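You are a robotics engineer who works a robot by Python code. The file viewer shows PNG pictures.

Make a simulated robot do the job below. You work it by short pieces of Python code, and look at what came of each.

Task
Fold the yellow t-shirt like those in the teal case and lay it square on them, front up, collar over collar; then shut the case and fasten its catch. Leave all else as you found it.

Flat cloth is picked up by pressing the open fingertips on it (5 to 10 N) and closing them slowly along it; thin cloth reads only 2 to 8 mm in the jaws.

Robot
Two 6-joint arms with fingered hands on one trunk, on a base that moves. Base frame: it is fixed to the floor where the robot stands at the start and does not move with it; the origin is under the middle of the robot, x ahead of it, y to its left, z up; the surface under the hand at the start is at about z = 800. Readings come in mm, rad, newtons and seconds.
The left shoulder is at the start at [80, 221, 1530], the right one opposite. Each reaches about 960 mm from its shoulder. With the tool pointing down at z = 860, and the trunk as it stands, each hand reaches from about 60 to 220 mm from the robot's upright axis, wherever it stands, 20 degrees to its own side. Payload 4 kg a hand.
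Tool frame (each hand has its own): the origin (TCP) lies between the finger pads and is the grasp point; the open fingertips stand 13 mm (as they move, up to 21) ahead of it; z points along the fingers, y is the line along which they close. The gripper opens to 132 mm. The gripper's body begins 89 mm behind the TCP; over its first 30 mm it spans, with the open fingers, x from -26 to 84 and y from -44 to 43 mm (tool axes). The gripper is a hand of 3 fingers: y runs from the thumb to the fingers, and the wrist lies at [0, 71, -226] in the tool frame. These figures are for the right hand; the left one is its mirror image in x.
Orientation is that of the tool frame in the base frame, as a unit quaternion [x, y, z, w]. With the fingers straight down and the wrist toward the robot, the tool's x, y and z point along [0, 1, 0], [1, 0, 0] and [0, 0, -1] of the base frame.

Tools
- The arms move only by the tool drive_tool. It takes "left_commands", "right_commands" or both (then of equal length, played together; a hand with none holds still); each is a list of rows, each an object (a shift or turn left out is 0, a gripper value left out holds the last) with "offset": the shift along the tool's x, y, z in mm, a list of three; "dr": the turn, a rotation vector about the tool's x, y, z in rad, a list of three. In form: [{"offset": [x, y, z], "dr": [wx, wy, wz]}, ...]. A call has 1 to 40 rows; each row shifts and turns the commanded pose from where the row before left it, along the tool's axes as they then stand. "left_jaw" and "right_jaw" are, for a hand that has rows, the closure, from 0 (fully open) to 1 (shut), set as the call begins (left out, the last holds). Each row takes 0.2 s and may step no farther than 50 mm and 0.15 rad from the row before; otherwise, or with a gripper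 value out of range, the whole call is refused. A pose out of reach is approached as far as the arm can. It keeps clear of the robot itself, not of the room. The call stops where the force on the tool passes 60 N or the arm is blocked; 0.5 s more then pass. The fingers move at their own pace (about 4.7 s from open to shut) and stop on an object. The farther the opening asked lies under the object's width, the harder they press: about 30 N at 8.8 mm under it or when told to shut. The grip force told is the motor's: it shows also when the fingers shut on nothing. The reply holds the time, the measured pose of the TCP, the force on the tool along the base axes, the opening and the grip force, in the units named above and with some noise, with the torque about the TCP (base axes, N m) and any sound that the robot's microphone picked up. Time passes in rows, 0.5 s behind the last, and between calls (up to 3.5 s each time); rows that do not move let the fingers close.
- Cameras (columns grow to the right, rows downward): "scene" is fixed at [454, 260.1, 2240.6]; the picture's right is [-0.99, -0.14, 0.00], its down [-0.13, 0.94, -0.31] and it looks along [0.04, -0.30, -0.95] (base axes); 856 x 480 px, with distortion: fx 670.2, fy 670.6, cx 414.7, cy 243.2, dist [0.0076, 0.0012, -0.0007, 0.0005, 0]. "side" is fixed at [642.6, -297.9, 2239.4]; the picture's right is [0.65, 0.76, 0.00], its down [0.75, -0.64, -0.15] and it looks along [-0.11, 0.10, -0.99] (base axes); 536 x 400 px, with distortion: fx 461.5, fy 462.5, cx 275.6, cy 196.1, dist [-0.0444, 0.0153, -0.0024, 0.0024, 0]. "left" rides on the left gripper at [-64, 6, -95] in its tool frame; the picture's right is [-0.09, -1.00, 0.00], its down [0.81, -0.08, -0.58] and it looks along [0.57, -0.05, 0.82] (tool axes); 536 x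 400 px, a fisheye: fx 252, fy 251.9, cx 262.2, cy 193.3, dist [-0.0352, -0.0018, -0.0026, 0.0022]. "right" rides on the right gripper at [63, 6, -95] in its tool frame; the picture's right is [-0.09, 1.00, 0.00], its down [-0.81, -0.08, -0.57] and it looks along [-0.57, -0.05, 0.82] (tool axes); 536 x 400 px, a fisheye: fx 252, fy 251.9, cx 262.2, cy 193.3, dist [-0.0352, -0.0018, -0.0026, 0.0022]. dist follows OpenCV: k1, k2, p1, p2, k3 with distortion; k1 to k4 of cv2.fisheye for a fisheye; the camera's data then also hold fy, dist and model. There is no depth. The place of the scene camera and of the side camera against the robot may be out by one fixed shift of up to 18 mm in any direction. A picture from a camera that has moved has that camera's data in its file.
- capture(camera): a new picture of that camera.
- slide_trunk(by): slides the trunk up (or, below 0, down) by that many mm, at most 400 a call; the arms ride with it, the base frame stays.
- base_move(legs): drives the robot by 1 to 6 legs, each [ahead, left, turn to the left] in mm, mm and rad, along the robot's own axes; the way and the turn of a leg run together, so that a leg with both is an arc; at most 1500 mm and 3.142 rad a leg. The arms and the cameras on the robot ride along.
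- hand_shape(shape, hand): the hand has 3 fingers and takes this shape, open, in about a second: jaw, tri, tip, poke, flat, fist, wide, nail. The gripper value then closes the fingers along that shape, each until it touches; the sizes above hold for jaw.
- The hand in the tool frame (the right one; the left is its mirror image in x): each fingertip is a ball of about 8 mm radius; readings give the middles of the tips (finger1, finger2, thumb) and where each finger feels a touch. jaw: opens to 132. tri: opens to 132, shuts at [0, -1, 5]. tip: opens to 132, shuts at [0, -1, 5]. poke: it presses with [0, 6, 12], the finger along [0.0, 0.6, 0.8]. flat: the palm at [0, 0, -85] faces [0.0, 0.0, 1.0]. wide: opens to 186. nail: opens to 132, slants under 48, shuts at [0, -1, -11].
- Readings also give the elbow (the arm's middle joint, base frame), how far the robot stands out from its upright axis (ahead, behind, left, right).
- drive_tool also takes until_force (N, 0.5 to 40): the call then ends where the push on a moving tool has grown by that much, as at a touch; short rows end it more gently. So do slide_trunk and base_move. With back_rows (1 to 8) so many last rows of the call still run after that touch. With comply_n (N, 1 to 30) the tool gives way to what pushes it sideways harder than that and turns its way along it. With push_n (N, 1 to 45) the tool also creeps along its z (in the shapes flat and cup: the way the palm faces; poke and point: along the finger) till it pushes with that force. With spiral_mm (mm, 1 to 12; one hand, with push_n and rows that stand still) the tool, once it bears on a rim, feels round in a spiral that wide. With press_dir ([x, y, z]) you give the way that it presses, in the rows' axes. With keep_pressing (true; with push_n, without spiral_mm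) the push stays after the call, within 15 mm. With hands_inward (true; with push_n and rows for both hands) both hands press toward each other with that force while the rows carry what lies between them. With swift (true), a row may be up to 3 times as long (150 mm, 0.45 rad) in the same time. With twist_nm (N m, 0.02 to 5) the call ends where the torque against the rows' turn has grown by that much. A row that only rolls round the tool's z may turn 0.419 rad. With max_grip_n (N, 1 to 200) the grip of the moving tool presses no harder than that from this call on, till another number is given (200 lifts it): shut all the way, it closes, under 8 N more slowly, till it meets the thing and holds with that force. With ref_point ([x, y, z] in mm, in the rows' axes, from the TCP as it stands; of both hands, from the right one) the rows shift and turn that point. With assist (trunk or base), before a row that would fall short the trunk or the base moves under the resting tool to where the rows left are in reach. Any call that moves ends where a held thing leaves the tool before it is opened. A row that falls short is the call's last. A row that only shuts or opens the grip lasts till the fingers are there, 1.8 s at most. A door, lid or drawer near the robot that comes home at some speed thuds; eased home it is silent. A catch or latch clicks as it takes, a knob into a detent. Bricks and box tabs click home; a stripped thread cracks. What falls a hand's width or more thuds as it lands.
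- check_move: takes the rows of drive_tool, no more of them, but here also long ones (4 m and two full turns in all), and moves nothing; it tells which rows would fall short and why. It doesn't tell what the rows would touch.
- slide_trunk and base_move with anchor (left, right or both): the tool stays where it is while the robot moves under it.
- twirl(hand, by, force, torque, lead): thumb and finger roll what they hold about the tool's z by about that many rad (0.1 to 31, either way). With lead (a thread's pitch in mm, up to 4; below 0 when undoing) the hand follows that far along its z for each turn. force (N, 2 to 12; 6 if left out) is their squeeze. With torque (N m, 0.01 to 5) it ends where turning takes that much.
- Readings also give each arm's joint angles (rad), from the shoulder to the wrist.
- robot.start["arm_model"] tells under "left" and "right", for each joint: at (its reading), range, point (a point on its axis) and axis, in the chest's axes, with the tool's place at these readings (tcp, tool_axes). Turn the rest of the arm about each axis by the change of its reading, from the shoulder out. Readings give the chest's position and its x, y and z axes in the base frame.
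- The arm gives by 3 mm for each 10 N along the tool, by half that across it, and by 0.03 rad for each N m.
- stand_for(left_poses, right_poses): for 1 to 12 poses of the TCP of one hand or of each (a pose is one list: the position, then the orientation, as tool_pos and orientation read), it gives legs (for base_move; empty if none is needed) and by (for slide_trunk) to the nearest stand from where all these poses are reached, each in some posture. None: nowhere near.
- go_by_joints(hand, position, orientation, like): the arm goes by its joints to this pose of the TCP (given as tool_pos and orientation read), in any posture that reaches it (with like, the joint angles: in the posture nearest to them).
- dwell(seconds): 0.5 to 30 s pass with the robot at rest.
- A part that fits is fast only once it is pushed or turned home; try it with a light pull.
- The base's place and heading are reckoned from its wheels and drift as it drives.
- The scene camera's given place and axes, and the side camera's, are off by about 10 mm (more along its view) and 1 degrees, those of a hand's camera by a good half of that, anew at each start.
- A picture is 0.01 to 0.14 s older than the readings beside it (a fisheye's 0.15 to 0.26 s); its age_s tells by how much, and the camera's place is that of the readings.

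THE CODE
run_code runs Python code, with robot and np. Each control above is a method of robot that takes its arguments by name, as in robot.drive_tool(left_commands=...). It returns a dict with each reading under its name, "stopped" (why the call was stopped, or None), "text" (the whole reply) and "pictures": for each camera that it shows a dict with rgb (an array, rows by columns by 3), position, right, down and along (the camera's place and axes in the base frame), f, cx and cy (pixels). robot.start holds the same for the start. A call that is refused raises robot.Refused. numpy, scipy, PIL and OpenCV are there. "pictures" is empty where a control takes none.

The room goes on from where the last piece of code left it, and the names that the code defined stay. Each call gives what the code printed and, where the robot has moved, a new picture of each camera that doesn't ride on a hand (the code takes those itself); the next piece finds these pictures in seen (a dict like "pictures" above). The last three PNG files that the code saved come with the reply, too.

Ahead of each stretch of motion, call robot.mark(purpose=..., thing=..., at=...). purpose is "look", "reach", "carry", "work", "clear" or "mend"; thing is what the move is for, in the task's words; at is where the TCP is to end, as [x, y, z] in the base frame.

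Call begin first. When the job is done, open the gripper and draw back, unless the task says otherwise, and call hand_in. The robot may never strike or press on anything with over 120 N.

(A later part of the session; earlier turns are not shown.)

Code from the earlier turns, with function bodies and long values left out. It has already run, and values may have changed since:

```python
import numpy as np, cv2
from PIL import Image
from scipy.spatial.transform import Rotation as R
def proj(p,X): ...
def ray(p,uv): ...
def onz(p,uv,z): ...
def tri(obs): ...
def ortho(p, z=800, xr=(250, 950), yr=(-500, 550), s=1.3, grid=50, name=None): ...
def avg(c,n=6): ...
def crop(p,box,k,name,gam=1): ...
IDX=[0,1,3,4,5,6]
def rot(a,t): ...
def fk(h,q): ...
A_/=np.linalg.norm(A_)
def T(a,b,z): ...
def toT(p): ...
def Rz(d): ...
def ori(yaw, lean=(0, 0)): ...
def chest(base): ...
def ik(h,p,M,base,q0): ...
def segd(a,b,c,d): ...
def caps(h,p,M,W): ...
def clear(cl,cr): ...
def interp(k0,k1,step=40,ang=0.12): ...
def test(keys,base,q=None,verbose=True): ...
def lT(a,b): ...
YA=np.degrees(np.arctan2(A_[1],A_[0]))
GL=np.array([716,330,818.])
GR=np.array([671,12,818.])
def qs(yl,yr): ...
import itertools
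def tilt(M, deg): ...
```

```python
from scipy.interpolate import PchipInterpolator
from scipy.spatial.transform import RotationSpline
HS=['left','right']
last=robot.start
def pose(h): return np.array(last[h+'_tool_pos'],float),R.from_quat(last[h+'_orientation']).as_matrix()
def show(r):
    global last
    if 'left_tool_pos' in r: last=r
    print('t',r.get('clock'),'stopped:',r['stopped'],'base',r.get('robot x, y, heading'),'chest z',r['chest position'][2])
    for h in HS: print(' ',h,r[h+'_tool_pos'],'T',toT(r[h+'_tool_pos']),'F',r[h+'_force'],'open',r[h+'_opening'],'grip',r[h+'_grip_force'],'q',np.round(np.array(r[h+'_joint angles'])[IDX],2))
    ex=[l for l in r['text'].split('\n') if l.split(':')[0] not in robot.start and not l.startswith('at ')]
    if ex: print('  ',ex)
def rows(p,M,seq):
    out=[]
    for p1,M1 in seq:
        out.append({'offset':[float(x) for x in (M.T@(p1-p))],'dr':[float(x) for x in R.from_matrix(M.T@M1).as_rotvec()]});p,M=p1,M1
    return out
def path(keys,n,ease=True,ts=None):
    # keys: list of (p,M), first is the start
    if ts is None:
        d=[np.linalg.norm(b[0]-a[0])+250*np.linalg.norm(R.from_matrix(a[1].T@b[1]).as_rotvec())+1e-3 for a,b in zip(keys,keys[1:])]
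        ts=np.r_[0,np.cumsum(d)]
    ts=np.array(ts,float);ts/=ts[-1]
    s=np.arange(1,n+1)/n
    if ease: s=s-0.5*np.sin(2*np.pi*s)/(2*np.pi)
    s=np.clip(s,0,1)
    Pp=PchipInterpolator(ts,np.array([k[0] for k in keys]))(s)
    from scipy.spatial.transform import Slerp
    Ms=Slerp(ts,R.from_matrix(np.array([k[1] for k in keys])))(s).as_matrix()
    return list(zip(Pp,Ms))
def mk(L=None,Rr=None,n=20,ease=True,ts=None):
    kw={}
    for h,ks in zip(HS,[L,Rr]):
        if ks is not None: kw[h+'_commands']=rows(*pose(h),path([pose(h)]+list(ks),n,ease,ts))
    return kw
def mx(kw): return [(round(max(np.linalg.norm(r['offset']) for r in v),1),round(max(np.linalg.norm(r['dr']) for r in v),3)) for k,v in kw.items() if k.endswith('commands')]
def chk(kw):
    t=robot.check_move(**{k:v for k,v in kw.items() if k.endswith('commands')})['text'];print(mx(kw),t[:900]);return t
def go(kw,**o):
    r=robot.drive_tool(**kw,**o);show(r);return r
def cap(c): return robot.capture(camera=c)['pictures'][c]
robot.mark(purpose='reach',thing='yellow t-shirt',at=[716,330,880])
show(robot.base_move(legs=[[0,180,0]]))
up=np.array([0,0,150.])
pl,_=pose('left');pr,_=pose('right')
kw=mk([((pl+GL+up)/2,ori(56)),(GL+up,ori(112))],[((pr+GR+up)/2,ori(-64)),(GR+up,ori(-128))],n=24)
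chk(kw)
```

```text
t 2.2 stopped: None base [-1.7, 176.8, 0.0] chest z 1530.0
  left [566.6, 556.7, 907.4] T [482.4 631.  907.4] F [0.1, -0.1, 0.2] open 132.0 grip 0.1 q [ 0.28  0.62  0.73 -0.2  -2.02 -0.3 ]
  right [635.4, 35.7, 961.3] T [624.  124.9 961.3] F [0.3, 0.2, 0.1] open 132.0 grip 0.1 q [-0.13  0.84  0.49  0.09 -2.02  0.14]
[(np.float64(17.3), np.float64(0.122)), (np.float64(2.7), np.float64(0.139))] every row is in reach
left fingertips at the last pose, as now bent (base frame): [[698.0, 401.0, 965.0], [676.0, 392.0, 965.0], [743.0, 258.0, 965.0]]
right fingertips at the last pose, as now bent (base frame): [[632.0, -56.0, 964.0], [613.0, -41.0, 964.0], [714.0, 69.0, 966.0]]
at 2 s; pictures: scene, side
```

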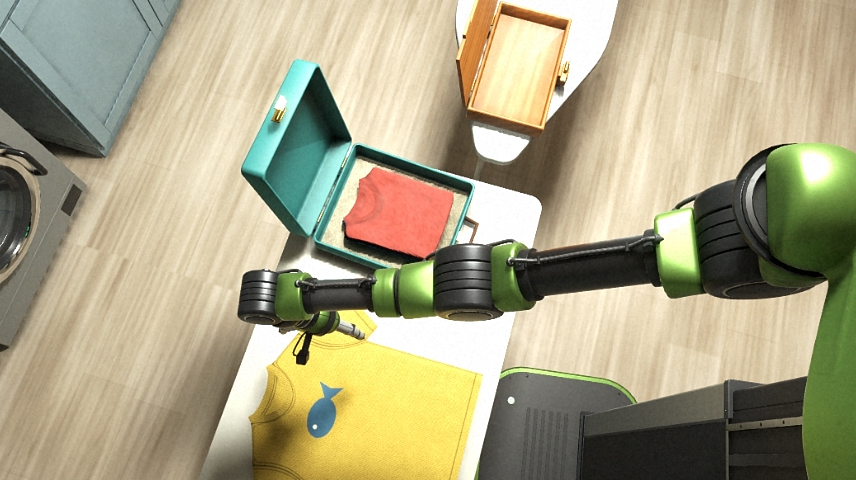

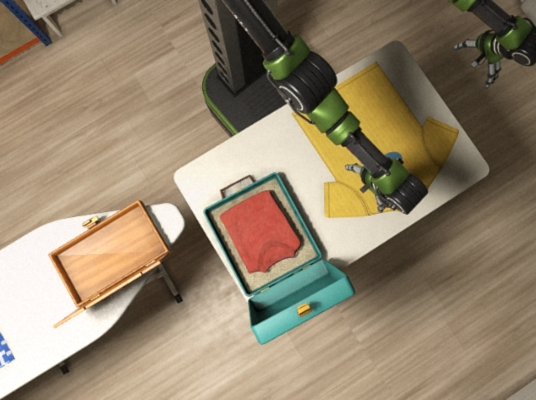

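```python
P1={c:avg(c,4) for c in ['scene','side','right']}
go(kw,left_jaw=0.53,right_jaw=0.53)
P2={c:cap(c) for c in ['left','right']}
show(robot.slide_trunk(by=-90))
print(last['left_fingertips'],last['right_fingertips'])
P3={c:cap(c) for c in ['left','right']}
def both(ps,name,k=1.5):
    im=np.hstack([ps['left']['rgb'],ps['right']['rgb']]);Image.fromarray(im).resize((int(im.shape[1]*k),int(im.shape[0]*k)),Image.LANCZOS).save(name)
both(P3,'a.png')
Image.fromarray(np.hstack([ortho(P3['left'],z=802,xr=(550,820),yr=(200,480),s=2.6),ortho(P3['right'],z=802,xr=(550,820),yr=(-130,150),s=2.6)])).save('b.png')
Image.fromarray(np.hstack([ortho(P2['left'],z=802,xr=(550,820),yr=(200,480),s=2.6),ortho(P2['right'],z=802,xr=(550,820),yr=(-130,150),s=2.6)])).save('c.png')
```

```text
t 8.3 stopped: None base [-1.7, 176.6, 0.0] chest z 1530.1
  left [714.2, 327.9, 969.4] T [660.8 425.3 969.4] F [0.2, 0.3, 0.0] open 61.6 grip 0.0 q [-0.01  0.68  0.82  0.67 -1.26  1.83]
  right [668.0, 9.4, 969.5] T [660.  103.5 969.5] F [-0.1, 0.2, 0.2] open 61.8 grip 0.1 q [ 0.    0.45  1.2   0.58 -1.23  2.14]
   ["left joints allow a turn about the tool's z of: [0.349, -0.873]", "right joints allow a turn about the tool's z of: [0.698, -1.396]"]
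t 10.1 stopped: None base [-1.7, 176.6, 0.0] chest z 1440.3
  left [713.3, 327.9, 879.9] T [659.9 425.2 879.9] F [0.5, 0.3, 0.4] open 61.6 grip 0.1 q [-0.01  0.68  0.82  0.67 -1.26  1.83]
  right [667.3, 9.6, 880.2] T [659.3 103.6 880.2] F [-0.5, 0.1, 0.7] open 61.8 grip 0.1 q [ 0.    0.45  1.2   0.58 -1.23  2.14]
[[-11.4, 39.2, 6.0], [11.7, 38.7, 5.6], [0.0, -39.8, 3.8]] [[11.4, 39.1, 5.3], [-12.3, 39.2, 4.8], [0.2, -39.7, 4.0]]
at 10 s; pictures: scene, side, a.png, b.png, c.png
```

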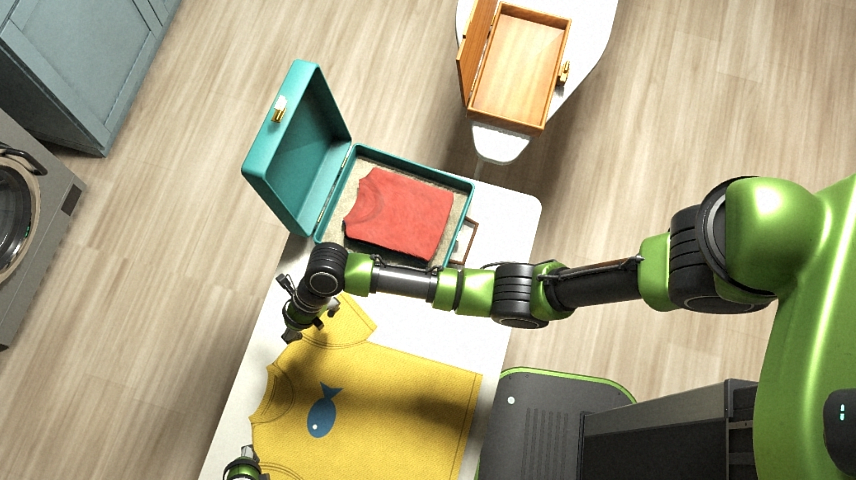

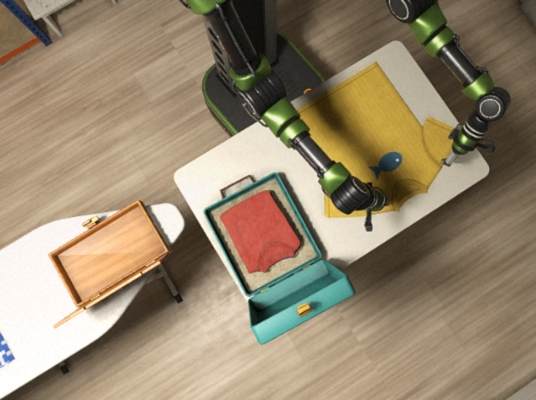

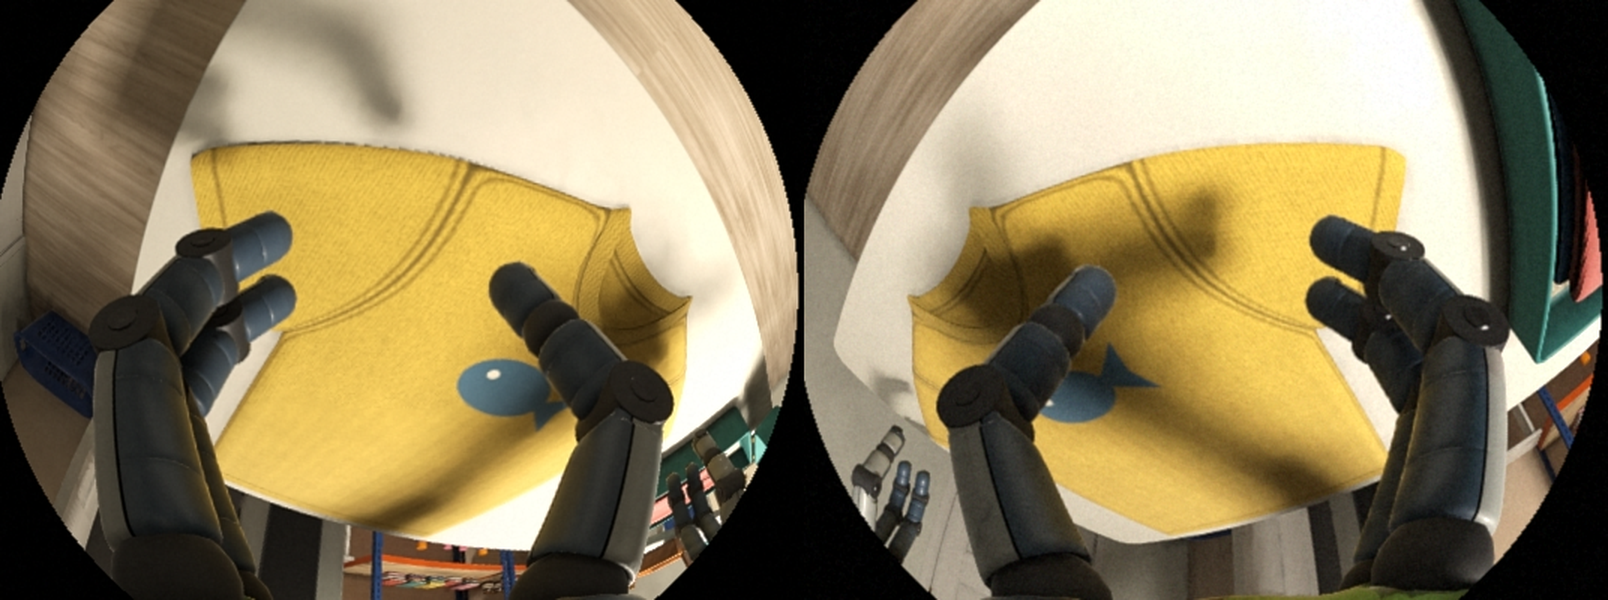

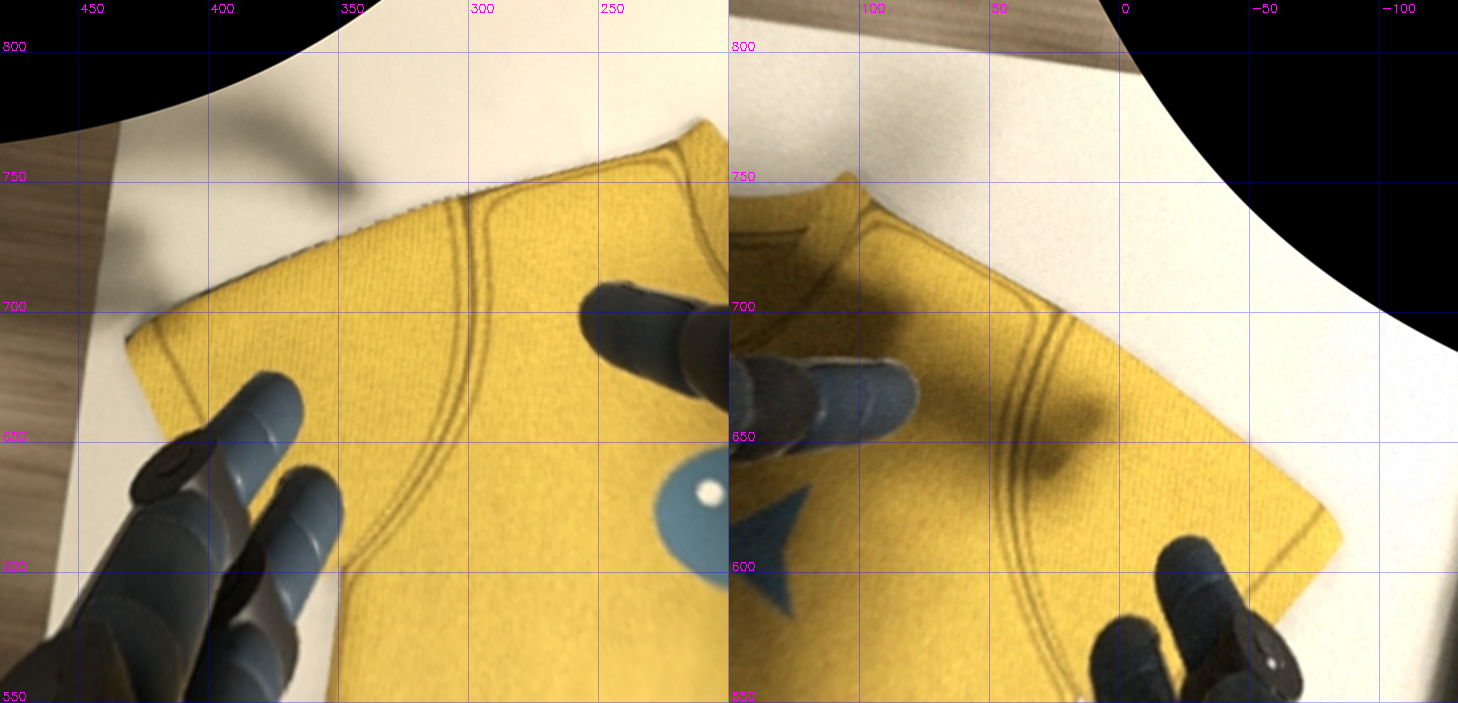

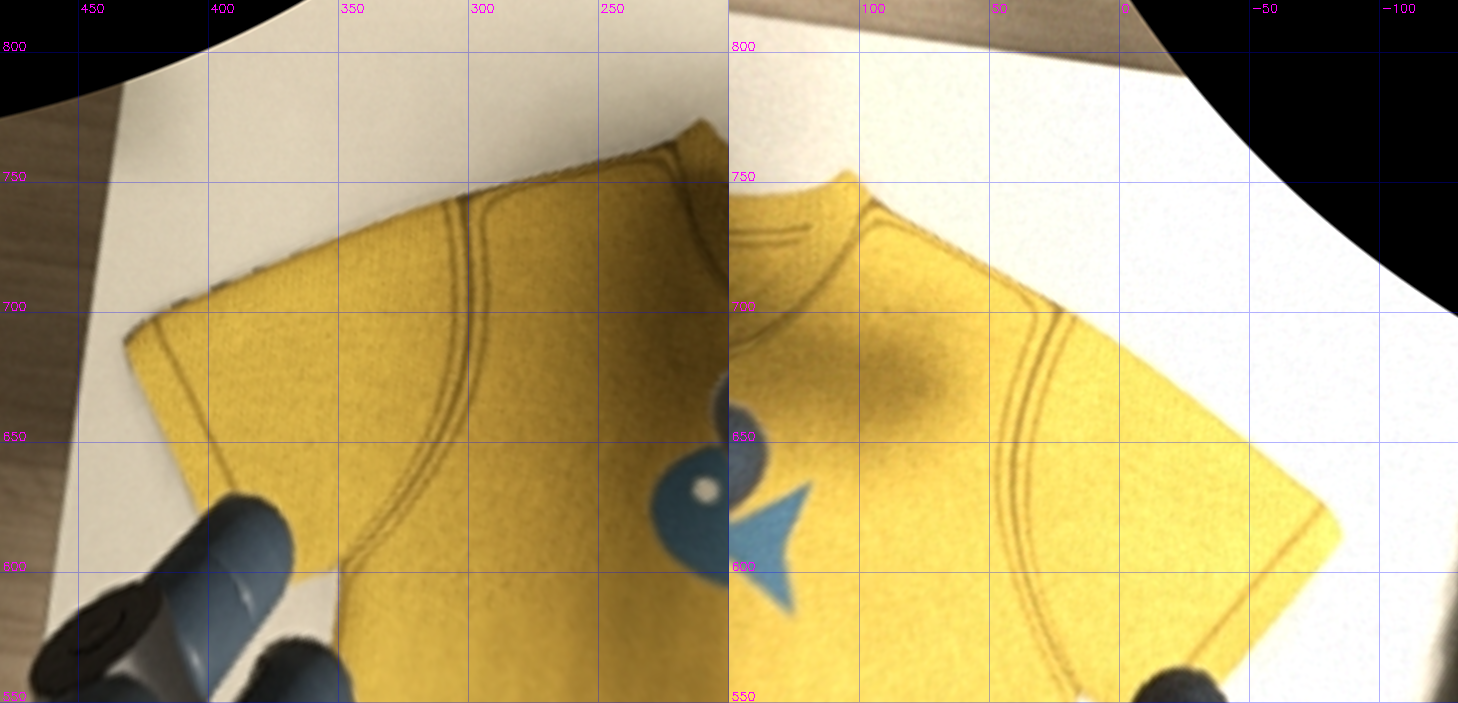

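```python
GL=np.array([712,334,826.]);GR=np.array([664,4,826.])
robot.mark(purpose='reach',thing='yellow t-shirt',at=[712,334,815])
go(mk([(GL,ori(111))],[(GR,ori(-125))],n=5))
dn=[{'offset':[0,0,2.5]}]*8
go({'left_commands':dn,'right_commands':dn},until_force=4)
st=[{'offset':[0,0,0]}]*4
r=go({'left_commands':st,'right_commands':st},push_n=7)
print(r['text'])
P4={c:cap(c) for c in HS};both(P4,'a.png')
```

```text
t 11.7 stopped: None base [-1.7, 176.6, 0.0] chest z 1440.3
  left [714.7, 334.5, 824.6] T [660.4 431.9 824.6] F [0.1, 0.7, -0.1] open 61.6 grip 0.0 q [ 0.01  0.82  0.39  0.76 -1.06  1.59]
  right [664.5, 4.2, 825.5] T [657.3  97.9 825.5] F [-0.2, 0.1, 0.5] open 61.8 grip 0.1 q [ 0.02  0.46  1.02  0.63 -1.12  1.99]
   ["left joints allow a turn about the tool's z of: [0.0, -0.873]", "right joints allow a turn about the tool's z of: [0.698, -0.873]"]
t 13.1 stopped: None base [-1.7, 176.6, 0.0] chest z 1440.0
  left [713.5, 334.3, 818.0] T [659.2 431.6 818. ] F [0.1, 0.6, -0.1] open 61.6 grip 0.1 q [ 0.01  0.91  0.18  0.82 -0.98  1.49]
  right [665.1, 3.9, 816.0] T [657.9  97.6 816. ] F [-0.4, 0.5, 1.7] open 61.8 grip 0.0 q [ 0.02  0.48  0.97  0.64 -1.09  1.97]
   ['left hand out of reach, approached as far as the arm can: row 4 (row 4: the arm is stretched; short by 3.0 mm and 0.0 rad)', "left joints allow a turn about the tool's z of: [0.0, 0.0]", "right joints allow a turn about the tool's z of: [0.698, -0.873]"]
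t 14.0 stopped: None base [-1.7, 176.6, 0.0] chest z 1440.0
  left [712.4, 334.6, 816.6] T [658.1 431.7 816.6] F [0.5, 0.0, 0.7] open 61.6 grip 0.1 q [ 0.01  0.89  0.2   0.81 -0.98  1.5 ]
  right [665.4, 3.9, 815.6] T [658.2  97.7 815.6] F [-1.3, 0.6, 5.2] open 61.8 grip 0.0 q [ 0.02  0.48  0.96  0.64 -1.09  1.96]
   ['left hand out of reach, approached as far as the arm can: row 1 (row 1: the arm is stretched; short by 0.0 mm and 0.0 rad)', "left joints allow a turn about the tool's z of: [0.0, -0.873]", "right joints allow a turn about the tool's z of: [0.698, -0.698]"]
clock: 14.0
left_tool_pos: [712.4, 334.6, 816.6]
left_orientation: [-0.182, 0.983, -0.001, 0.0]
left_force: [0.5, 0.0, 0.7]
left_torque: [-0.02, 0.09, -0.01]
left_opening: 61.6
left_grip_force: 0.1
left_shape: jaw
left_fingertips: [[-11.4, 39.2, 6.0], [11.7, 38.7, 5.6], [0.0, -39.8, 3.8]]
left_joint angles: [0.007, 0.894, 0.0, 0.201, 0.812, -0.981, 1.501]
left_elbow: [397.0, 400.0, 1235.0]
left hand out of reach, approached as far as the arm can: row 1 (row 1: the arm is stretched; short by 0.0 mm and 0.0 rad)
right_tool_pos: [665.4, 3.9, 815.6]
right_orientation: [0.953, -0.303, 0.002, 0.001]
right_force: [-1.3, 0.6, 5.2]
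right_torque: [-0.13, 0.04, -0.02]
right_opening: 61.8
right_grip_force: 0.0
right_shape: jaw
right_fingertips: [[11.4, 39.1, 5.3], [-12.3, 39.2, 4.8], [0.2, -39.7, 4.0]]
right_joint angles: [0.017, 0.478, 0.0, 0.963, 0.641, -1.091, 1.965]
right_elbow: [287.0, -47.0, 1125.0]
left joints allow a turn about the tool's z of: [0.0, -0.873]
right joints allow a turn about the tool's z of: [0.698, -0.698]
trunk travel left (down, up): [-693.0, 147.0]
robot x, y, heading: [-1.7, 176.6, 0.0]
stands out: [800.0, 290.0, 290.0, 290.0]
chest position: [4.9, 177.8, 1440.0]
chest axes: [[1.0, -0.0021, -0.003], [0.0021, 1.0, -0.0001], [0.003, 0.0001, 1.0]]
at 14 s; pictures: scene, side, a.png
```

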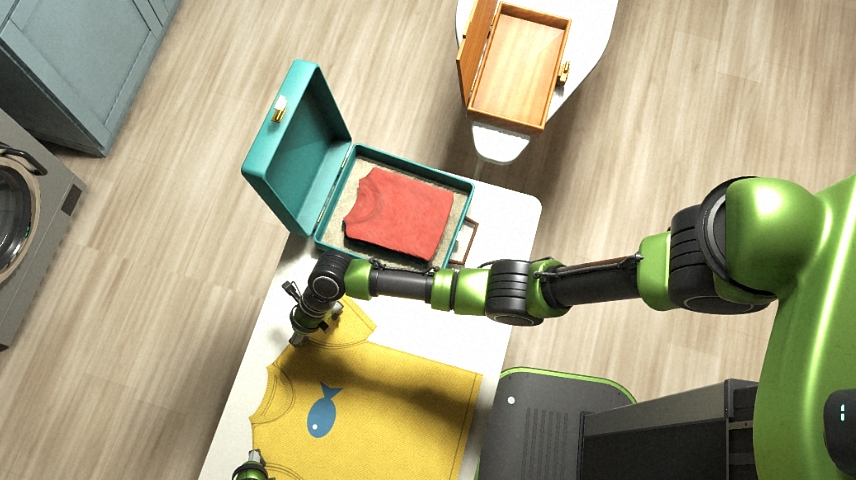

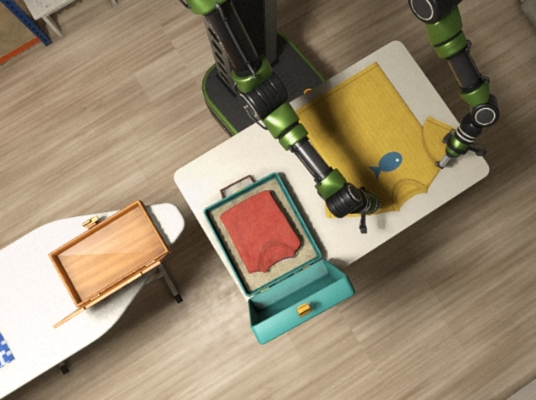

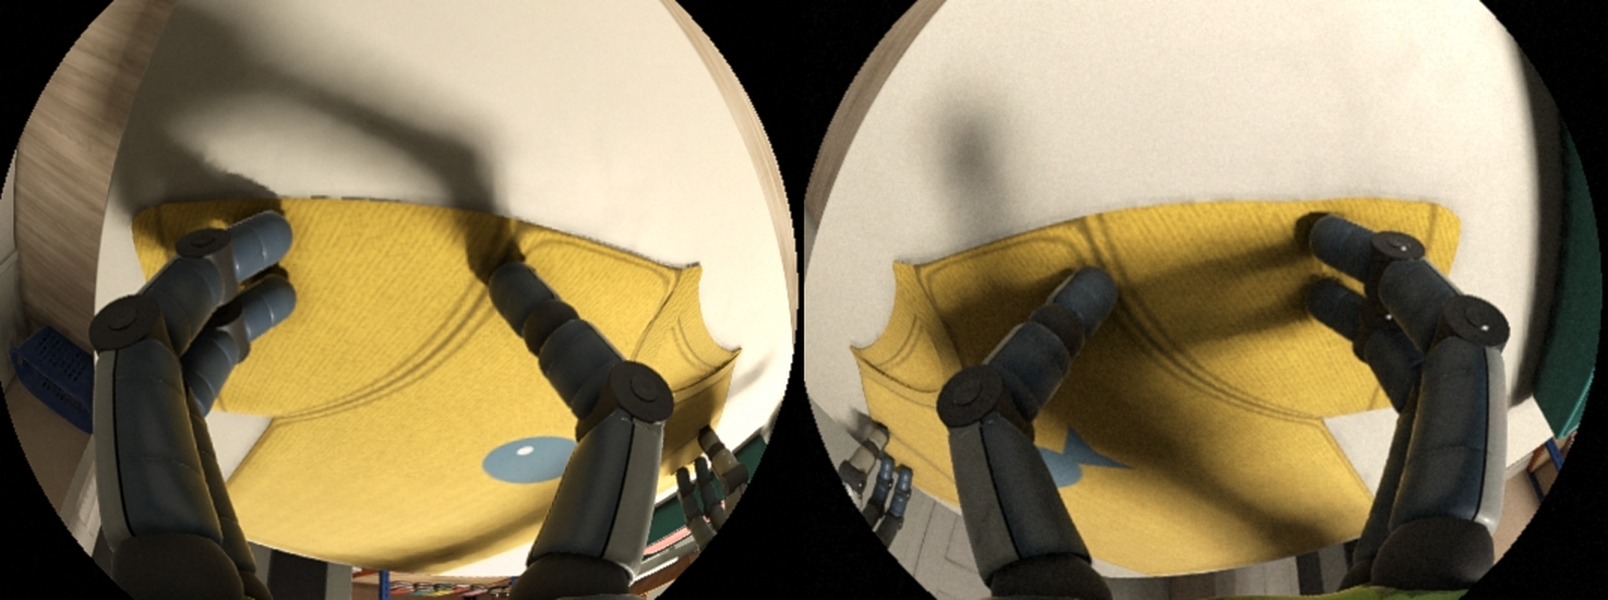

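```python
show(robot.slide_trunk(by=-40,anchor='both'))
r=go({'left_commands':[{'dr':[-0.01,0,0]}]*2+[{'offset':[0,0,0]}]*3,'right_commands':[{'dr':[-0.006,0,0]}]*2+[{'offset':[0,0,0]}]*3},push_n=7)
print(r['left_torque'],r['right_torque'])
```

```text
t 16.2 stopped: None base [-1.7, 176.6, 0.0] chest z 1439.4
  left [712.2, 334.4, 816.8] T [657.9 431.5 816.8] F [0.6, 0.2, 0.4] open 61.8 grip 0.1 q [ 0.    0.85  0.29  0.79 -1.01  1.54]
  right [665.6, 3.9, 815.7] T [658.4  97.7 815.7] F [-1.1, 0.8, 4.9] open 61.8 grip 0.1 q [ 0.02  0.48  0.96  0.64 -1.09  1.97]
   ['left hand out of reach, approached as far as the arm can: row 1']
t 17.1 stopped: None base [-1.7, 176.6, 0.0] chest z 1439.5
  left [711.5, 334.1, 815.4] T [657.3 431.1 815.4] F [1.0, 1.2, 3.0] open 61.9 grip 0.1 q [ 0.    0.87  0.25  0.78 -1.    1.53]
  right [665.4, 3.7, 815.5] T [658.2  97.5 815.5] F [-0.6, 0.6, 6.4] open 62.1 grip 0.0 q [ 0.02  0.48  0.96  0.63 -1.09  1.97]
   ['left hand out of reach, approached as far as the arm can: row 1 (row 1: the arm is stretched; short by 0.0 mm and 0.0 rad)', "left joints allow a turn about the tool's z of: [0.0, -0.873]", "right joints allow a turn about the tool's z of: [0.698, -0.698]"]
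[-0.1, 0.06, -0.04] [-0.13, 0.03, 0.0]
at 17 s; pictures: scene, side
```

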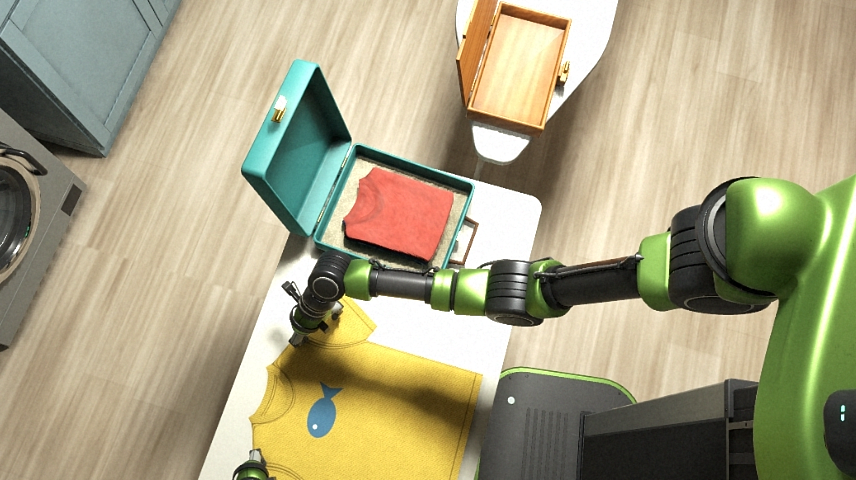

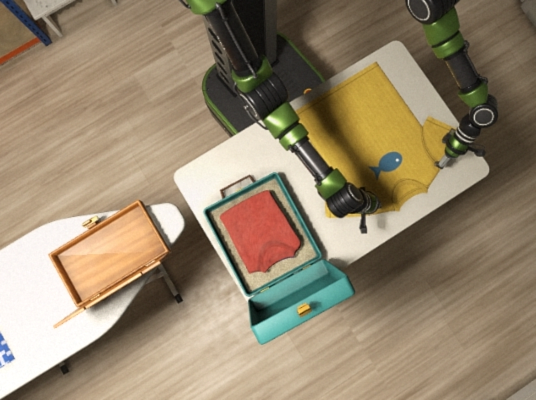

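```python
robot.mark(purpose='mend',thing='yellow t-shirt',at=[712,334,815])
go(mk([(np.array([712,334,850.]),pose('left')[1])],None,n=3))
dz=last['left_tool_pos'][2]-818.5
show(robot.slide_trunk(by=-dz,anchor='right'))
robot.mark(purpose='reach',thing='yellow t-shirt',at=[712,334,815])
st=[{'offset':[0,0,0]}]*6
r=go({'left_commands':st,'right_commands':st},push_n=7)
print(r['left_torque'],r['right_torque'])
```

```text
t 19.2 stopped: None base [-1.7, 176.6, 0.0] chest z 1439.6
  left [711.7, 334.0, 849.8] T [657.5 431.  849.8] F [0.3, 0.3, -0.5] open 61.9 grip 0.0 q [ 0.    0.71  0.66  0.7  -1.19  1.73]
  right [665.5, 3.8, 815.4] T [658.3  97.6 815.4] F [-0.1, 1.5, 6.5] open 62.1 grip 0.0 q [ 0.02  0.48  0.96  0.63 -1.09  1.97]
   ["left joints allow a turn about the tool's z of: [0.175, -0.873]"]
t 20.3 stopped: None base [-1.7, 176.6, 0.0] chest z 1407.5
  left [712.0, 334.0, 818.9] T [657.8 431.1 818.9] F [0.1, 0.4, 0.6] open 61.9 grip 0.1 q [ 0.    0.71  0.67  0.7  -1.19  1.73]
  right [665.4, 3.9, 815.8] T [658.2  97.7 815.8] F [-0.1, 0.4, 5.8] open 62.1 grip 0.1 q [ 0.02  0.46  1.09  0.61 -1.18  2.04]
t 22.1 stopped: None base [-1.7, 176.6, 0.0] chest z 1407.8
  left [712.6, 333.7, 815.3] T [658.4 430.8 815.3] F [-1.6, 0.9, 7.7] open 62.0 grip 0.1 q [ 0.    0.73  0.62  0.7  -1.16  1.71]
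  right [665.3, 3.7, 815.6] T [658.1  97.5 815.6] F [-0.3, 0.0, 8.7] open 62.1 grip 0.0 q [ 0.02  0.46  1.08  0.61 -1.18  2.04]
   ['left_mean force: [-0.92, 0.72, 5.54]', 'right_mean force: [-0.3, 0.25, 6.98]', "left joints allow a turn about the tool's z of: [0.175, -0.873]", "right joints allow a turn about the tool's z of: [0.698, -1.047]"]
[0.07, 0.03, 0.01] [-0.04, 0.03, 0.0]
at 22 s; pictures: scene, side
```

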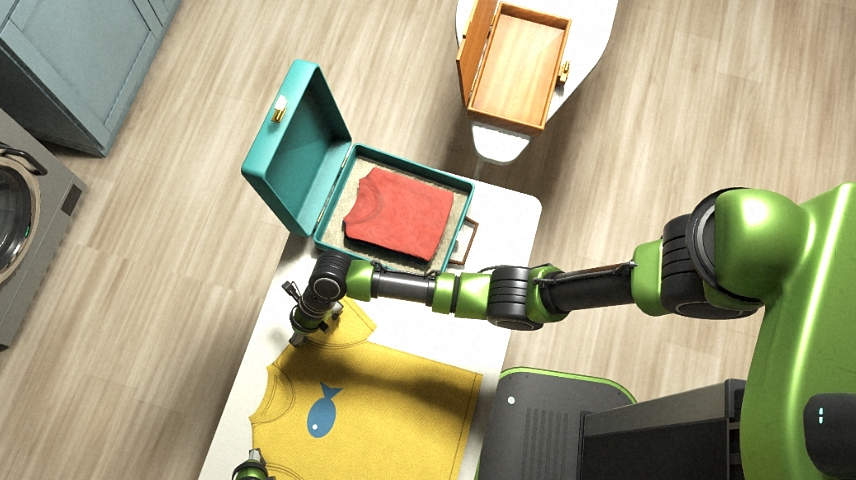

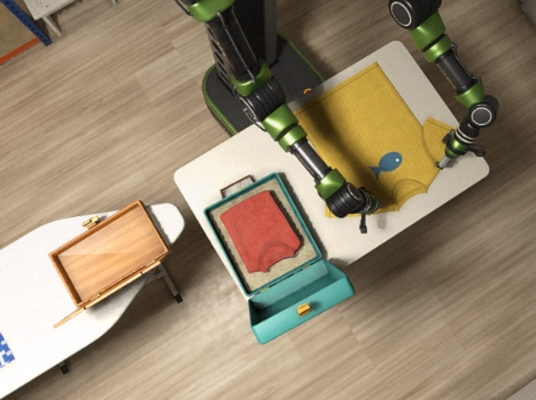

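```python
robot.mark(purpose='work',thing='yellow t-shirt',at=[722,308,815])
cl=[{'offset':[0,-2.8,0]}]*10+[{'offset':[0,0,0]}]*4
r=go({'left_commands':cl,'right_commands':cl},left_jaw=1,right_jaw=1,push_n=7)
print(r['left_fingertips'],r['right_fingertips'])
P4={c:cap(c) for c in HS};both(P4,'a.png')
```

```text
t 25.6 stopped: None base [-1.7, 176.6, 0.0] chest z 1407.8
  left [724.0, 307.2, 815.9] T [673.5 406.2 815.9] F [-2.3, 1.0, 8.9] open 0.0 grip 20.8 q [-0.04  0.82  0.44  0.73 -1.08  1.68]
  right [681.4, 26.9, 815.4] T [670.8 122.7 815.4] F [-0.3, 0.1, 5.3] open 2.5 grip 30.1 q [-0.03  0.52  0.99  0.6  -1.12  2.05]
   ['left_mean force: [-1.33, 0.64, 8.25]', 'right_mean force: [-0.9, -0.52, 7.43]', "left joints allow a turn about the tool's z of: [0.0, -0.873]", "right joints allow a turn about the tool's z of: [0.698, -0.873]"]
[[-12.1, 10.6, 4.1], [12.3, 8.7, 6.2], [0.0, -7.2, 5.4]] [[11.5, 5.1, 4.7], [-12.0, 3.8, 4.4], [-0.4, -12.1, 3.4]]
at 26 s; pictures: scene, side, a.png
```

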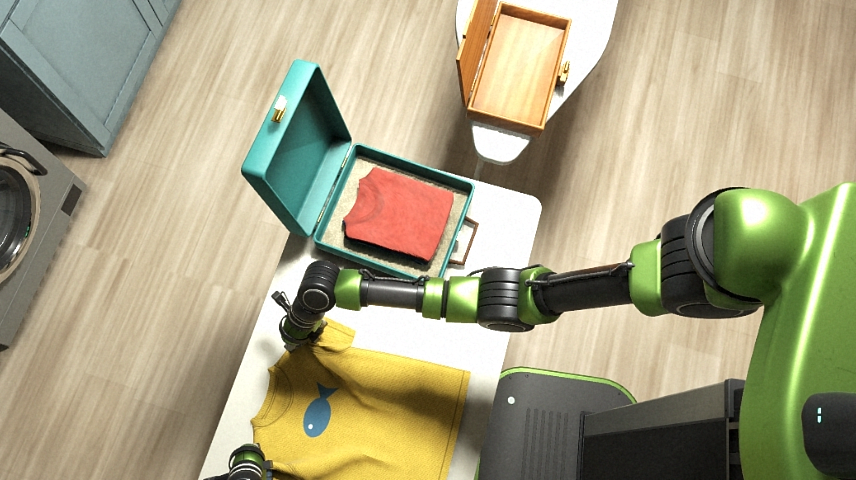

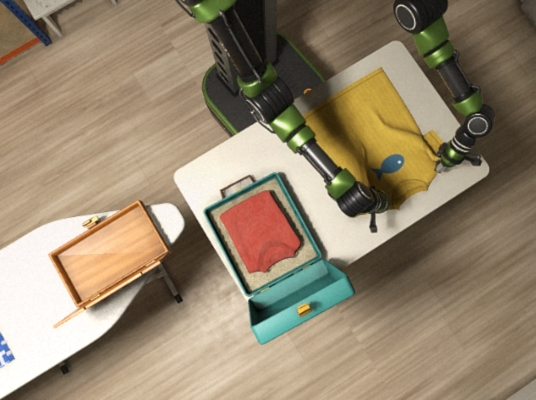

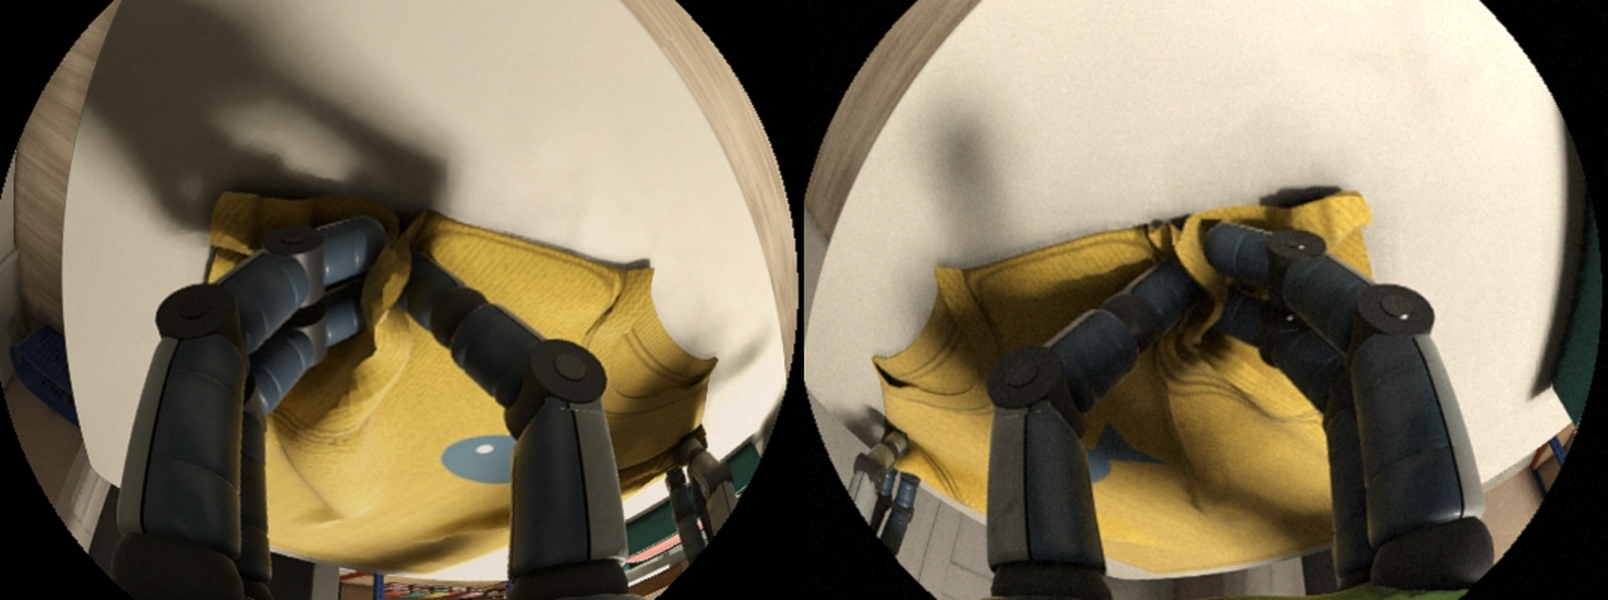

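```python
robot.mark(purpose='work',thing='yellow t-shirt',at=list(T(815,387,1230)))
def g1(a,bc,z,ln,half=140.5): return (T(a,bc+half,z),ori(111,lT(ln,0))),(T(a,bc-half,z),ori(-125,lT(ln,0)))
K=[g1(672,264,850,5),g1(680,262,960,35)]
kw=mk([k[0] for k in K],[k[1] for k in K],n=10);chk(kw)
go(kw)
P4={c:cap(c) for c in HS};both(P4,'a.png')
```

```text
[(np.float64(22.0), np.float64(0.095)), (np.float64(22.1), np.float64(0.095))] every row is in reach
left fingertips at the last pose, as now bent (base frame): [[736.0, 316.0, 956.0], [718.0, 306.0, 945.0], [730.0, 299.0, 955.0]]
right fingertips at the last pose, as now bent (base frame): [[699.0, 15.0, 959.0], [683.0, 28.0, 946.0], [697.0, 34.0, 957.0]]
t 29.0 stopped: None base [-1.7, 176.6, 0.0] chest z 1407.8
  left [727.1, 303.3, 956.2] T [677.1 402.8 956.2] F [-0.1, 0.3, -1.5] open 0.0 grip 29.5 q [-0.02  0.32  1.52  0.82 -1.06  1.65]
  right [690.1, 24.7, 957.2] T [679.7 121.8 957.2] F [-0.2, 1.5, 0.5] open 2.7 grip 30.5 q [-0.06  0.2   1.71  0.55 -0.96  1.94]
   ["left joints allow a turn about the tool's z of: [5.061, -0.873]", "right joints allow a turn about the tool's z of: [0.698, -1.92]"]
at 29 s; pictures: scene, side, a.png
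```

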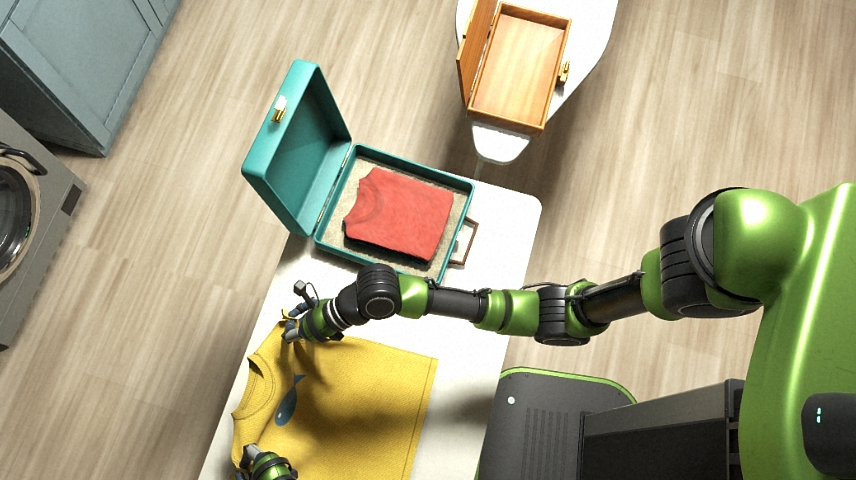

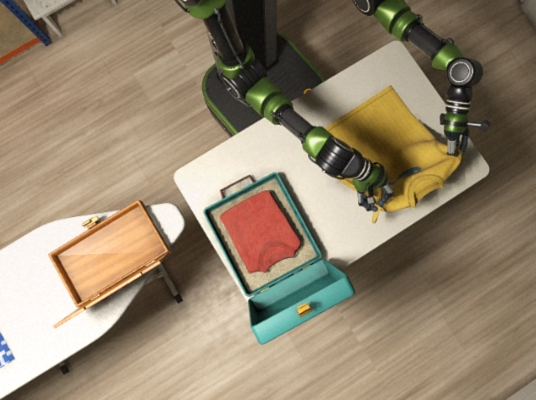

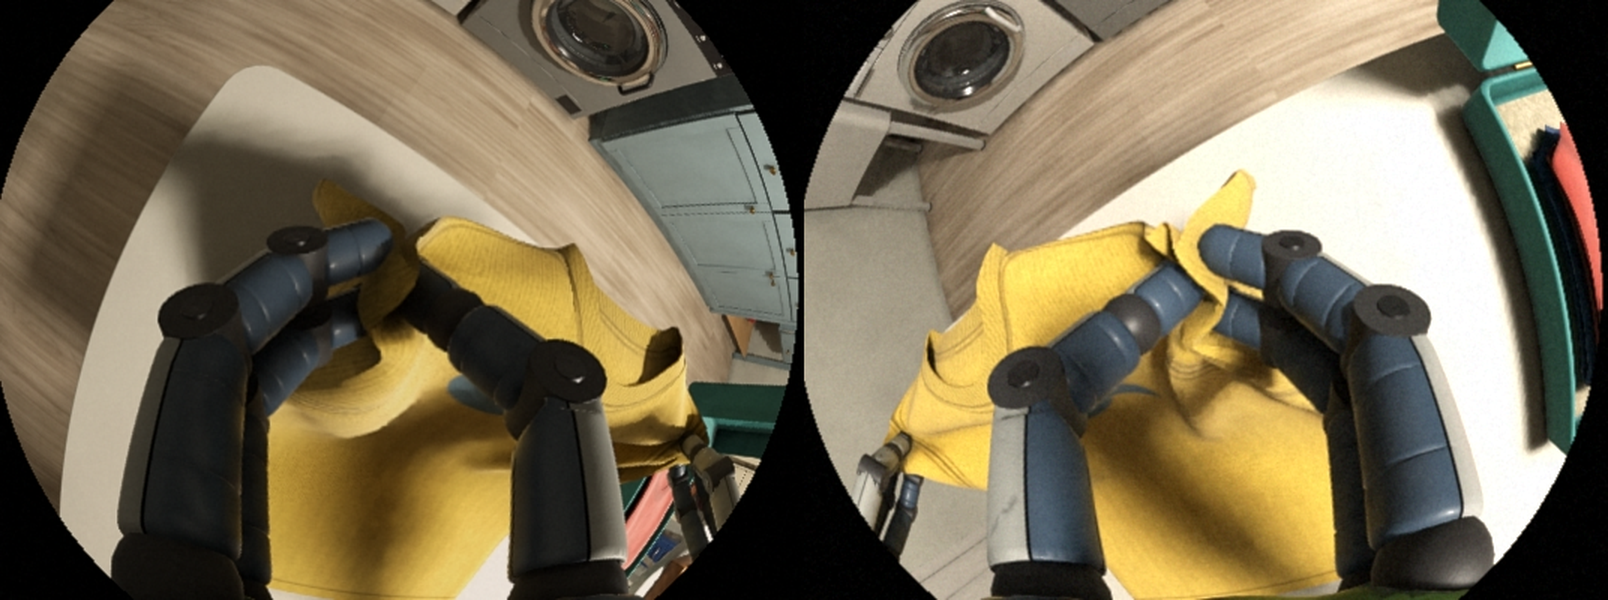

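```python
K=[g1(715,255,1090,62),g1(775,247,1212,82)]
kw=mk([k[0] for k in K],[k[1] for k in K],n=14);chk(kw)
go(kw)
P4={c:cap(c) for c in HS};both(P4,'a.png')
crop(cap('scene'),(120,240,480,480),4,'b.png');crop(cap('side'),(300,50,520,270),5,'c.png')
```

```text
[(np.float64(29.1), np.float64(0.093)), (np.float64(28.9), np.float64(0.094))] every row is in reach
left fingertips at the last pose, as now bent (base frame): [[829.0, 287.0, 1217.0], [825.0, 274.0, 1197.0], [825.0, 269.0, 1214.0]]
right fingertips at the last pose, as now bent (base frame): [[786.0, -13.0, 1220.0], [785.0, -1.0, 1199.0], [787.0, 5.0, 1216.0]]
t 36.3 stopped: None base [-1.7, 176.6, 0.0] chest z 1407.8
  left [822.9, 273.7, 1211.8] T [ 776.1  387.  1211.8] F [0.0, 1.0, -2.8] open 0.0 grip 30.4 q [-0.06  0.46  1.59  1.31 -0.7   0.99]
  right [783.0, -3.9, 1211.4] T [ 775.7  106.5 1211.4] F [-1.3, 2.4, 0.0] open 2.7 grip 29.8 q [-0.02  0.32  1.81  0.96 -0.57  1.24]
   ["left joints allow a turn about the tool's z of: [5.061, -0.698]", "right joints allow a turn about the tool's z of: [0.524, -5.411]"]
at 38 s; pictures: scene, side, a.png, b.png, c.png
```

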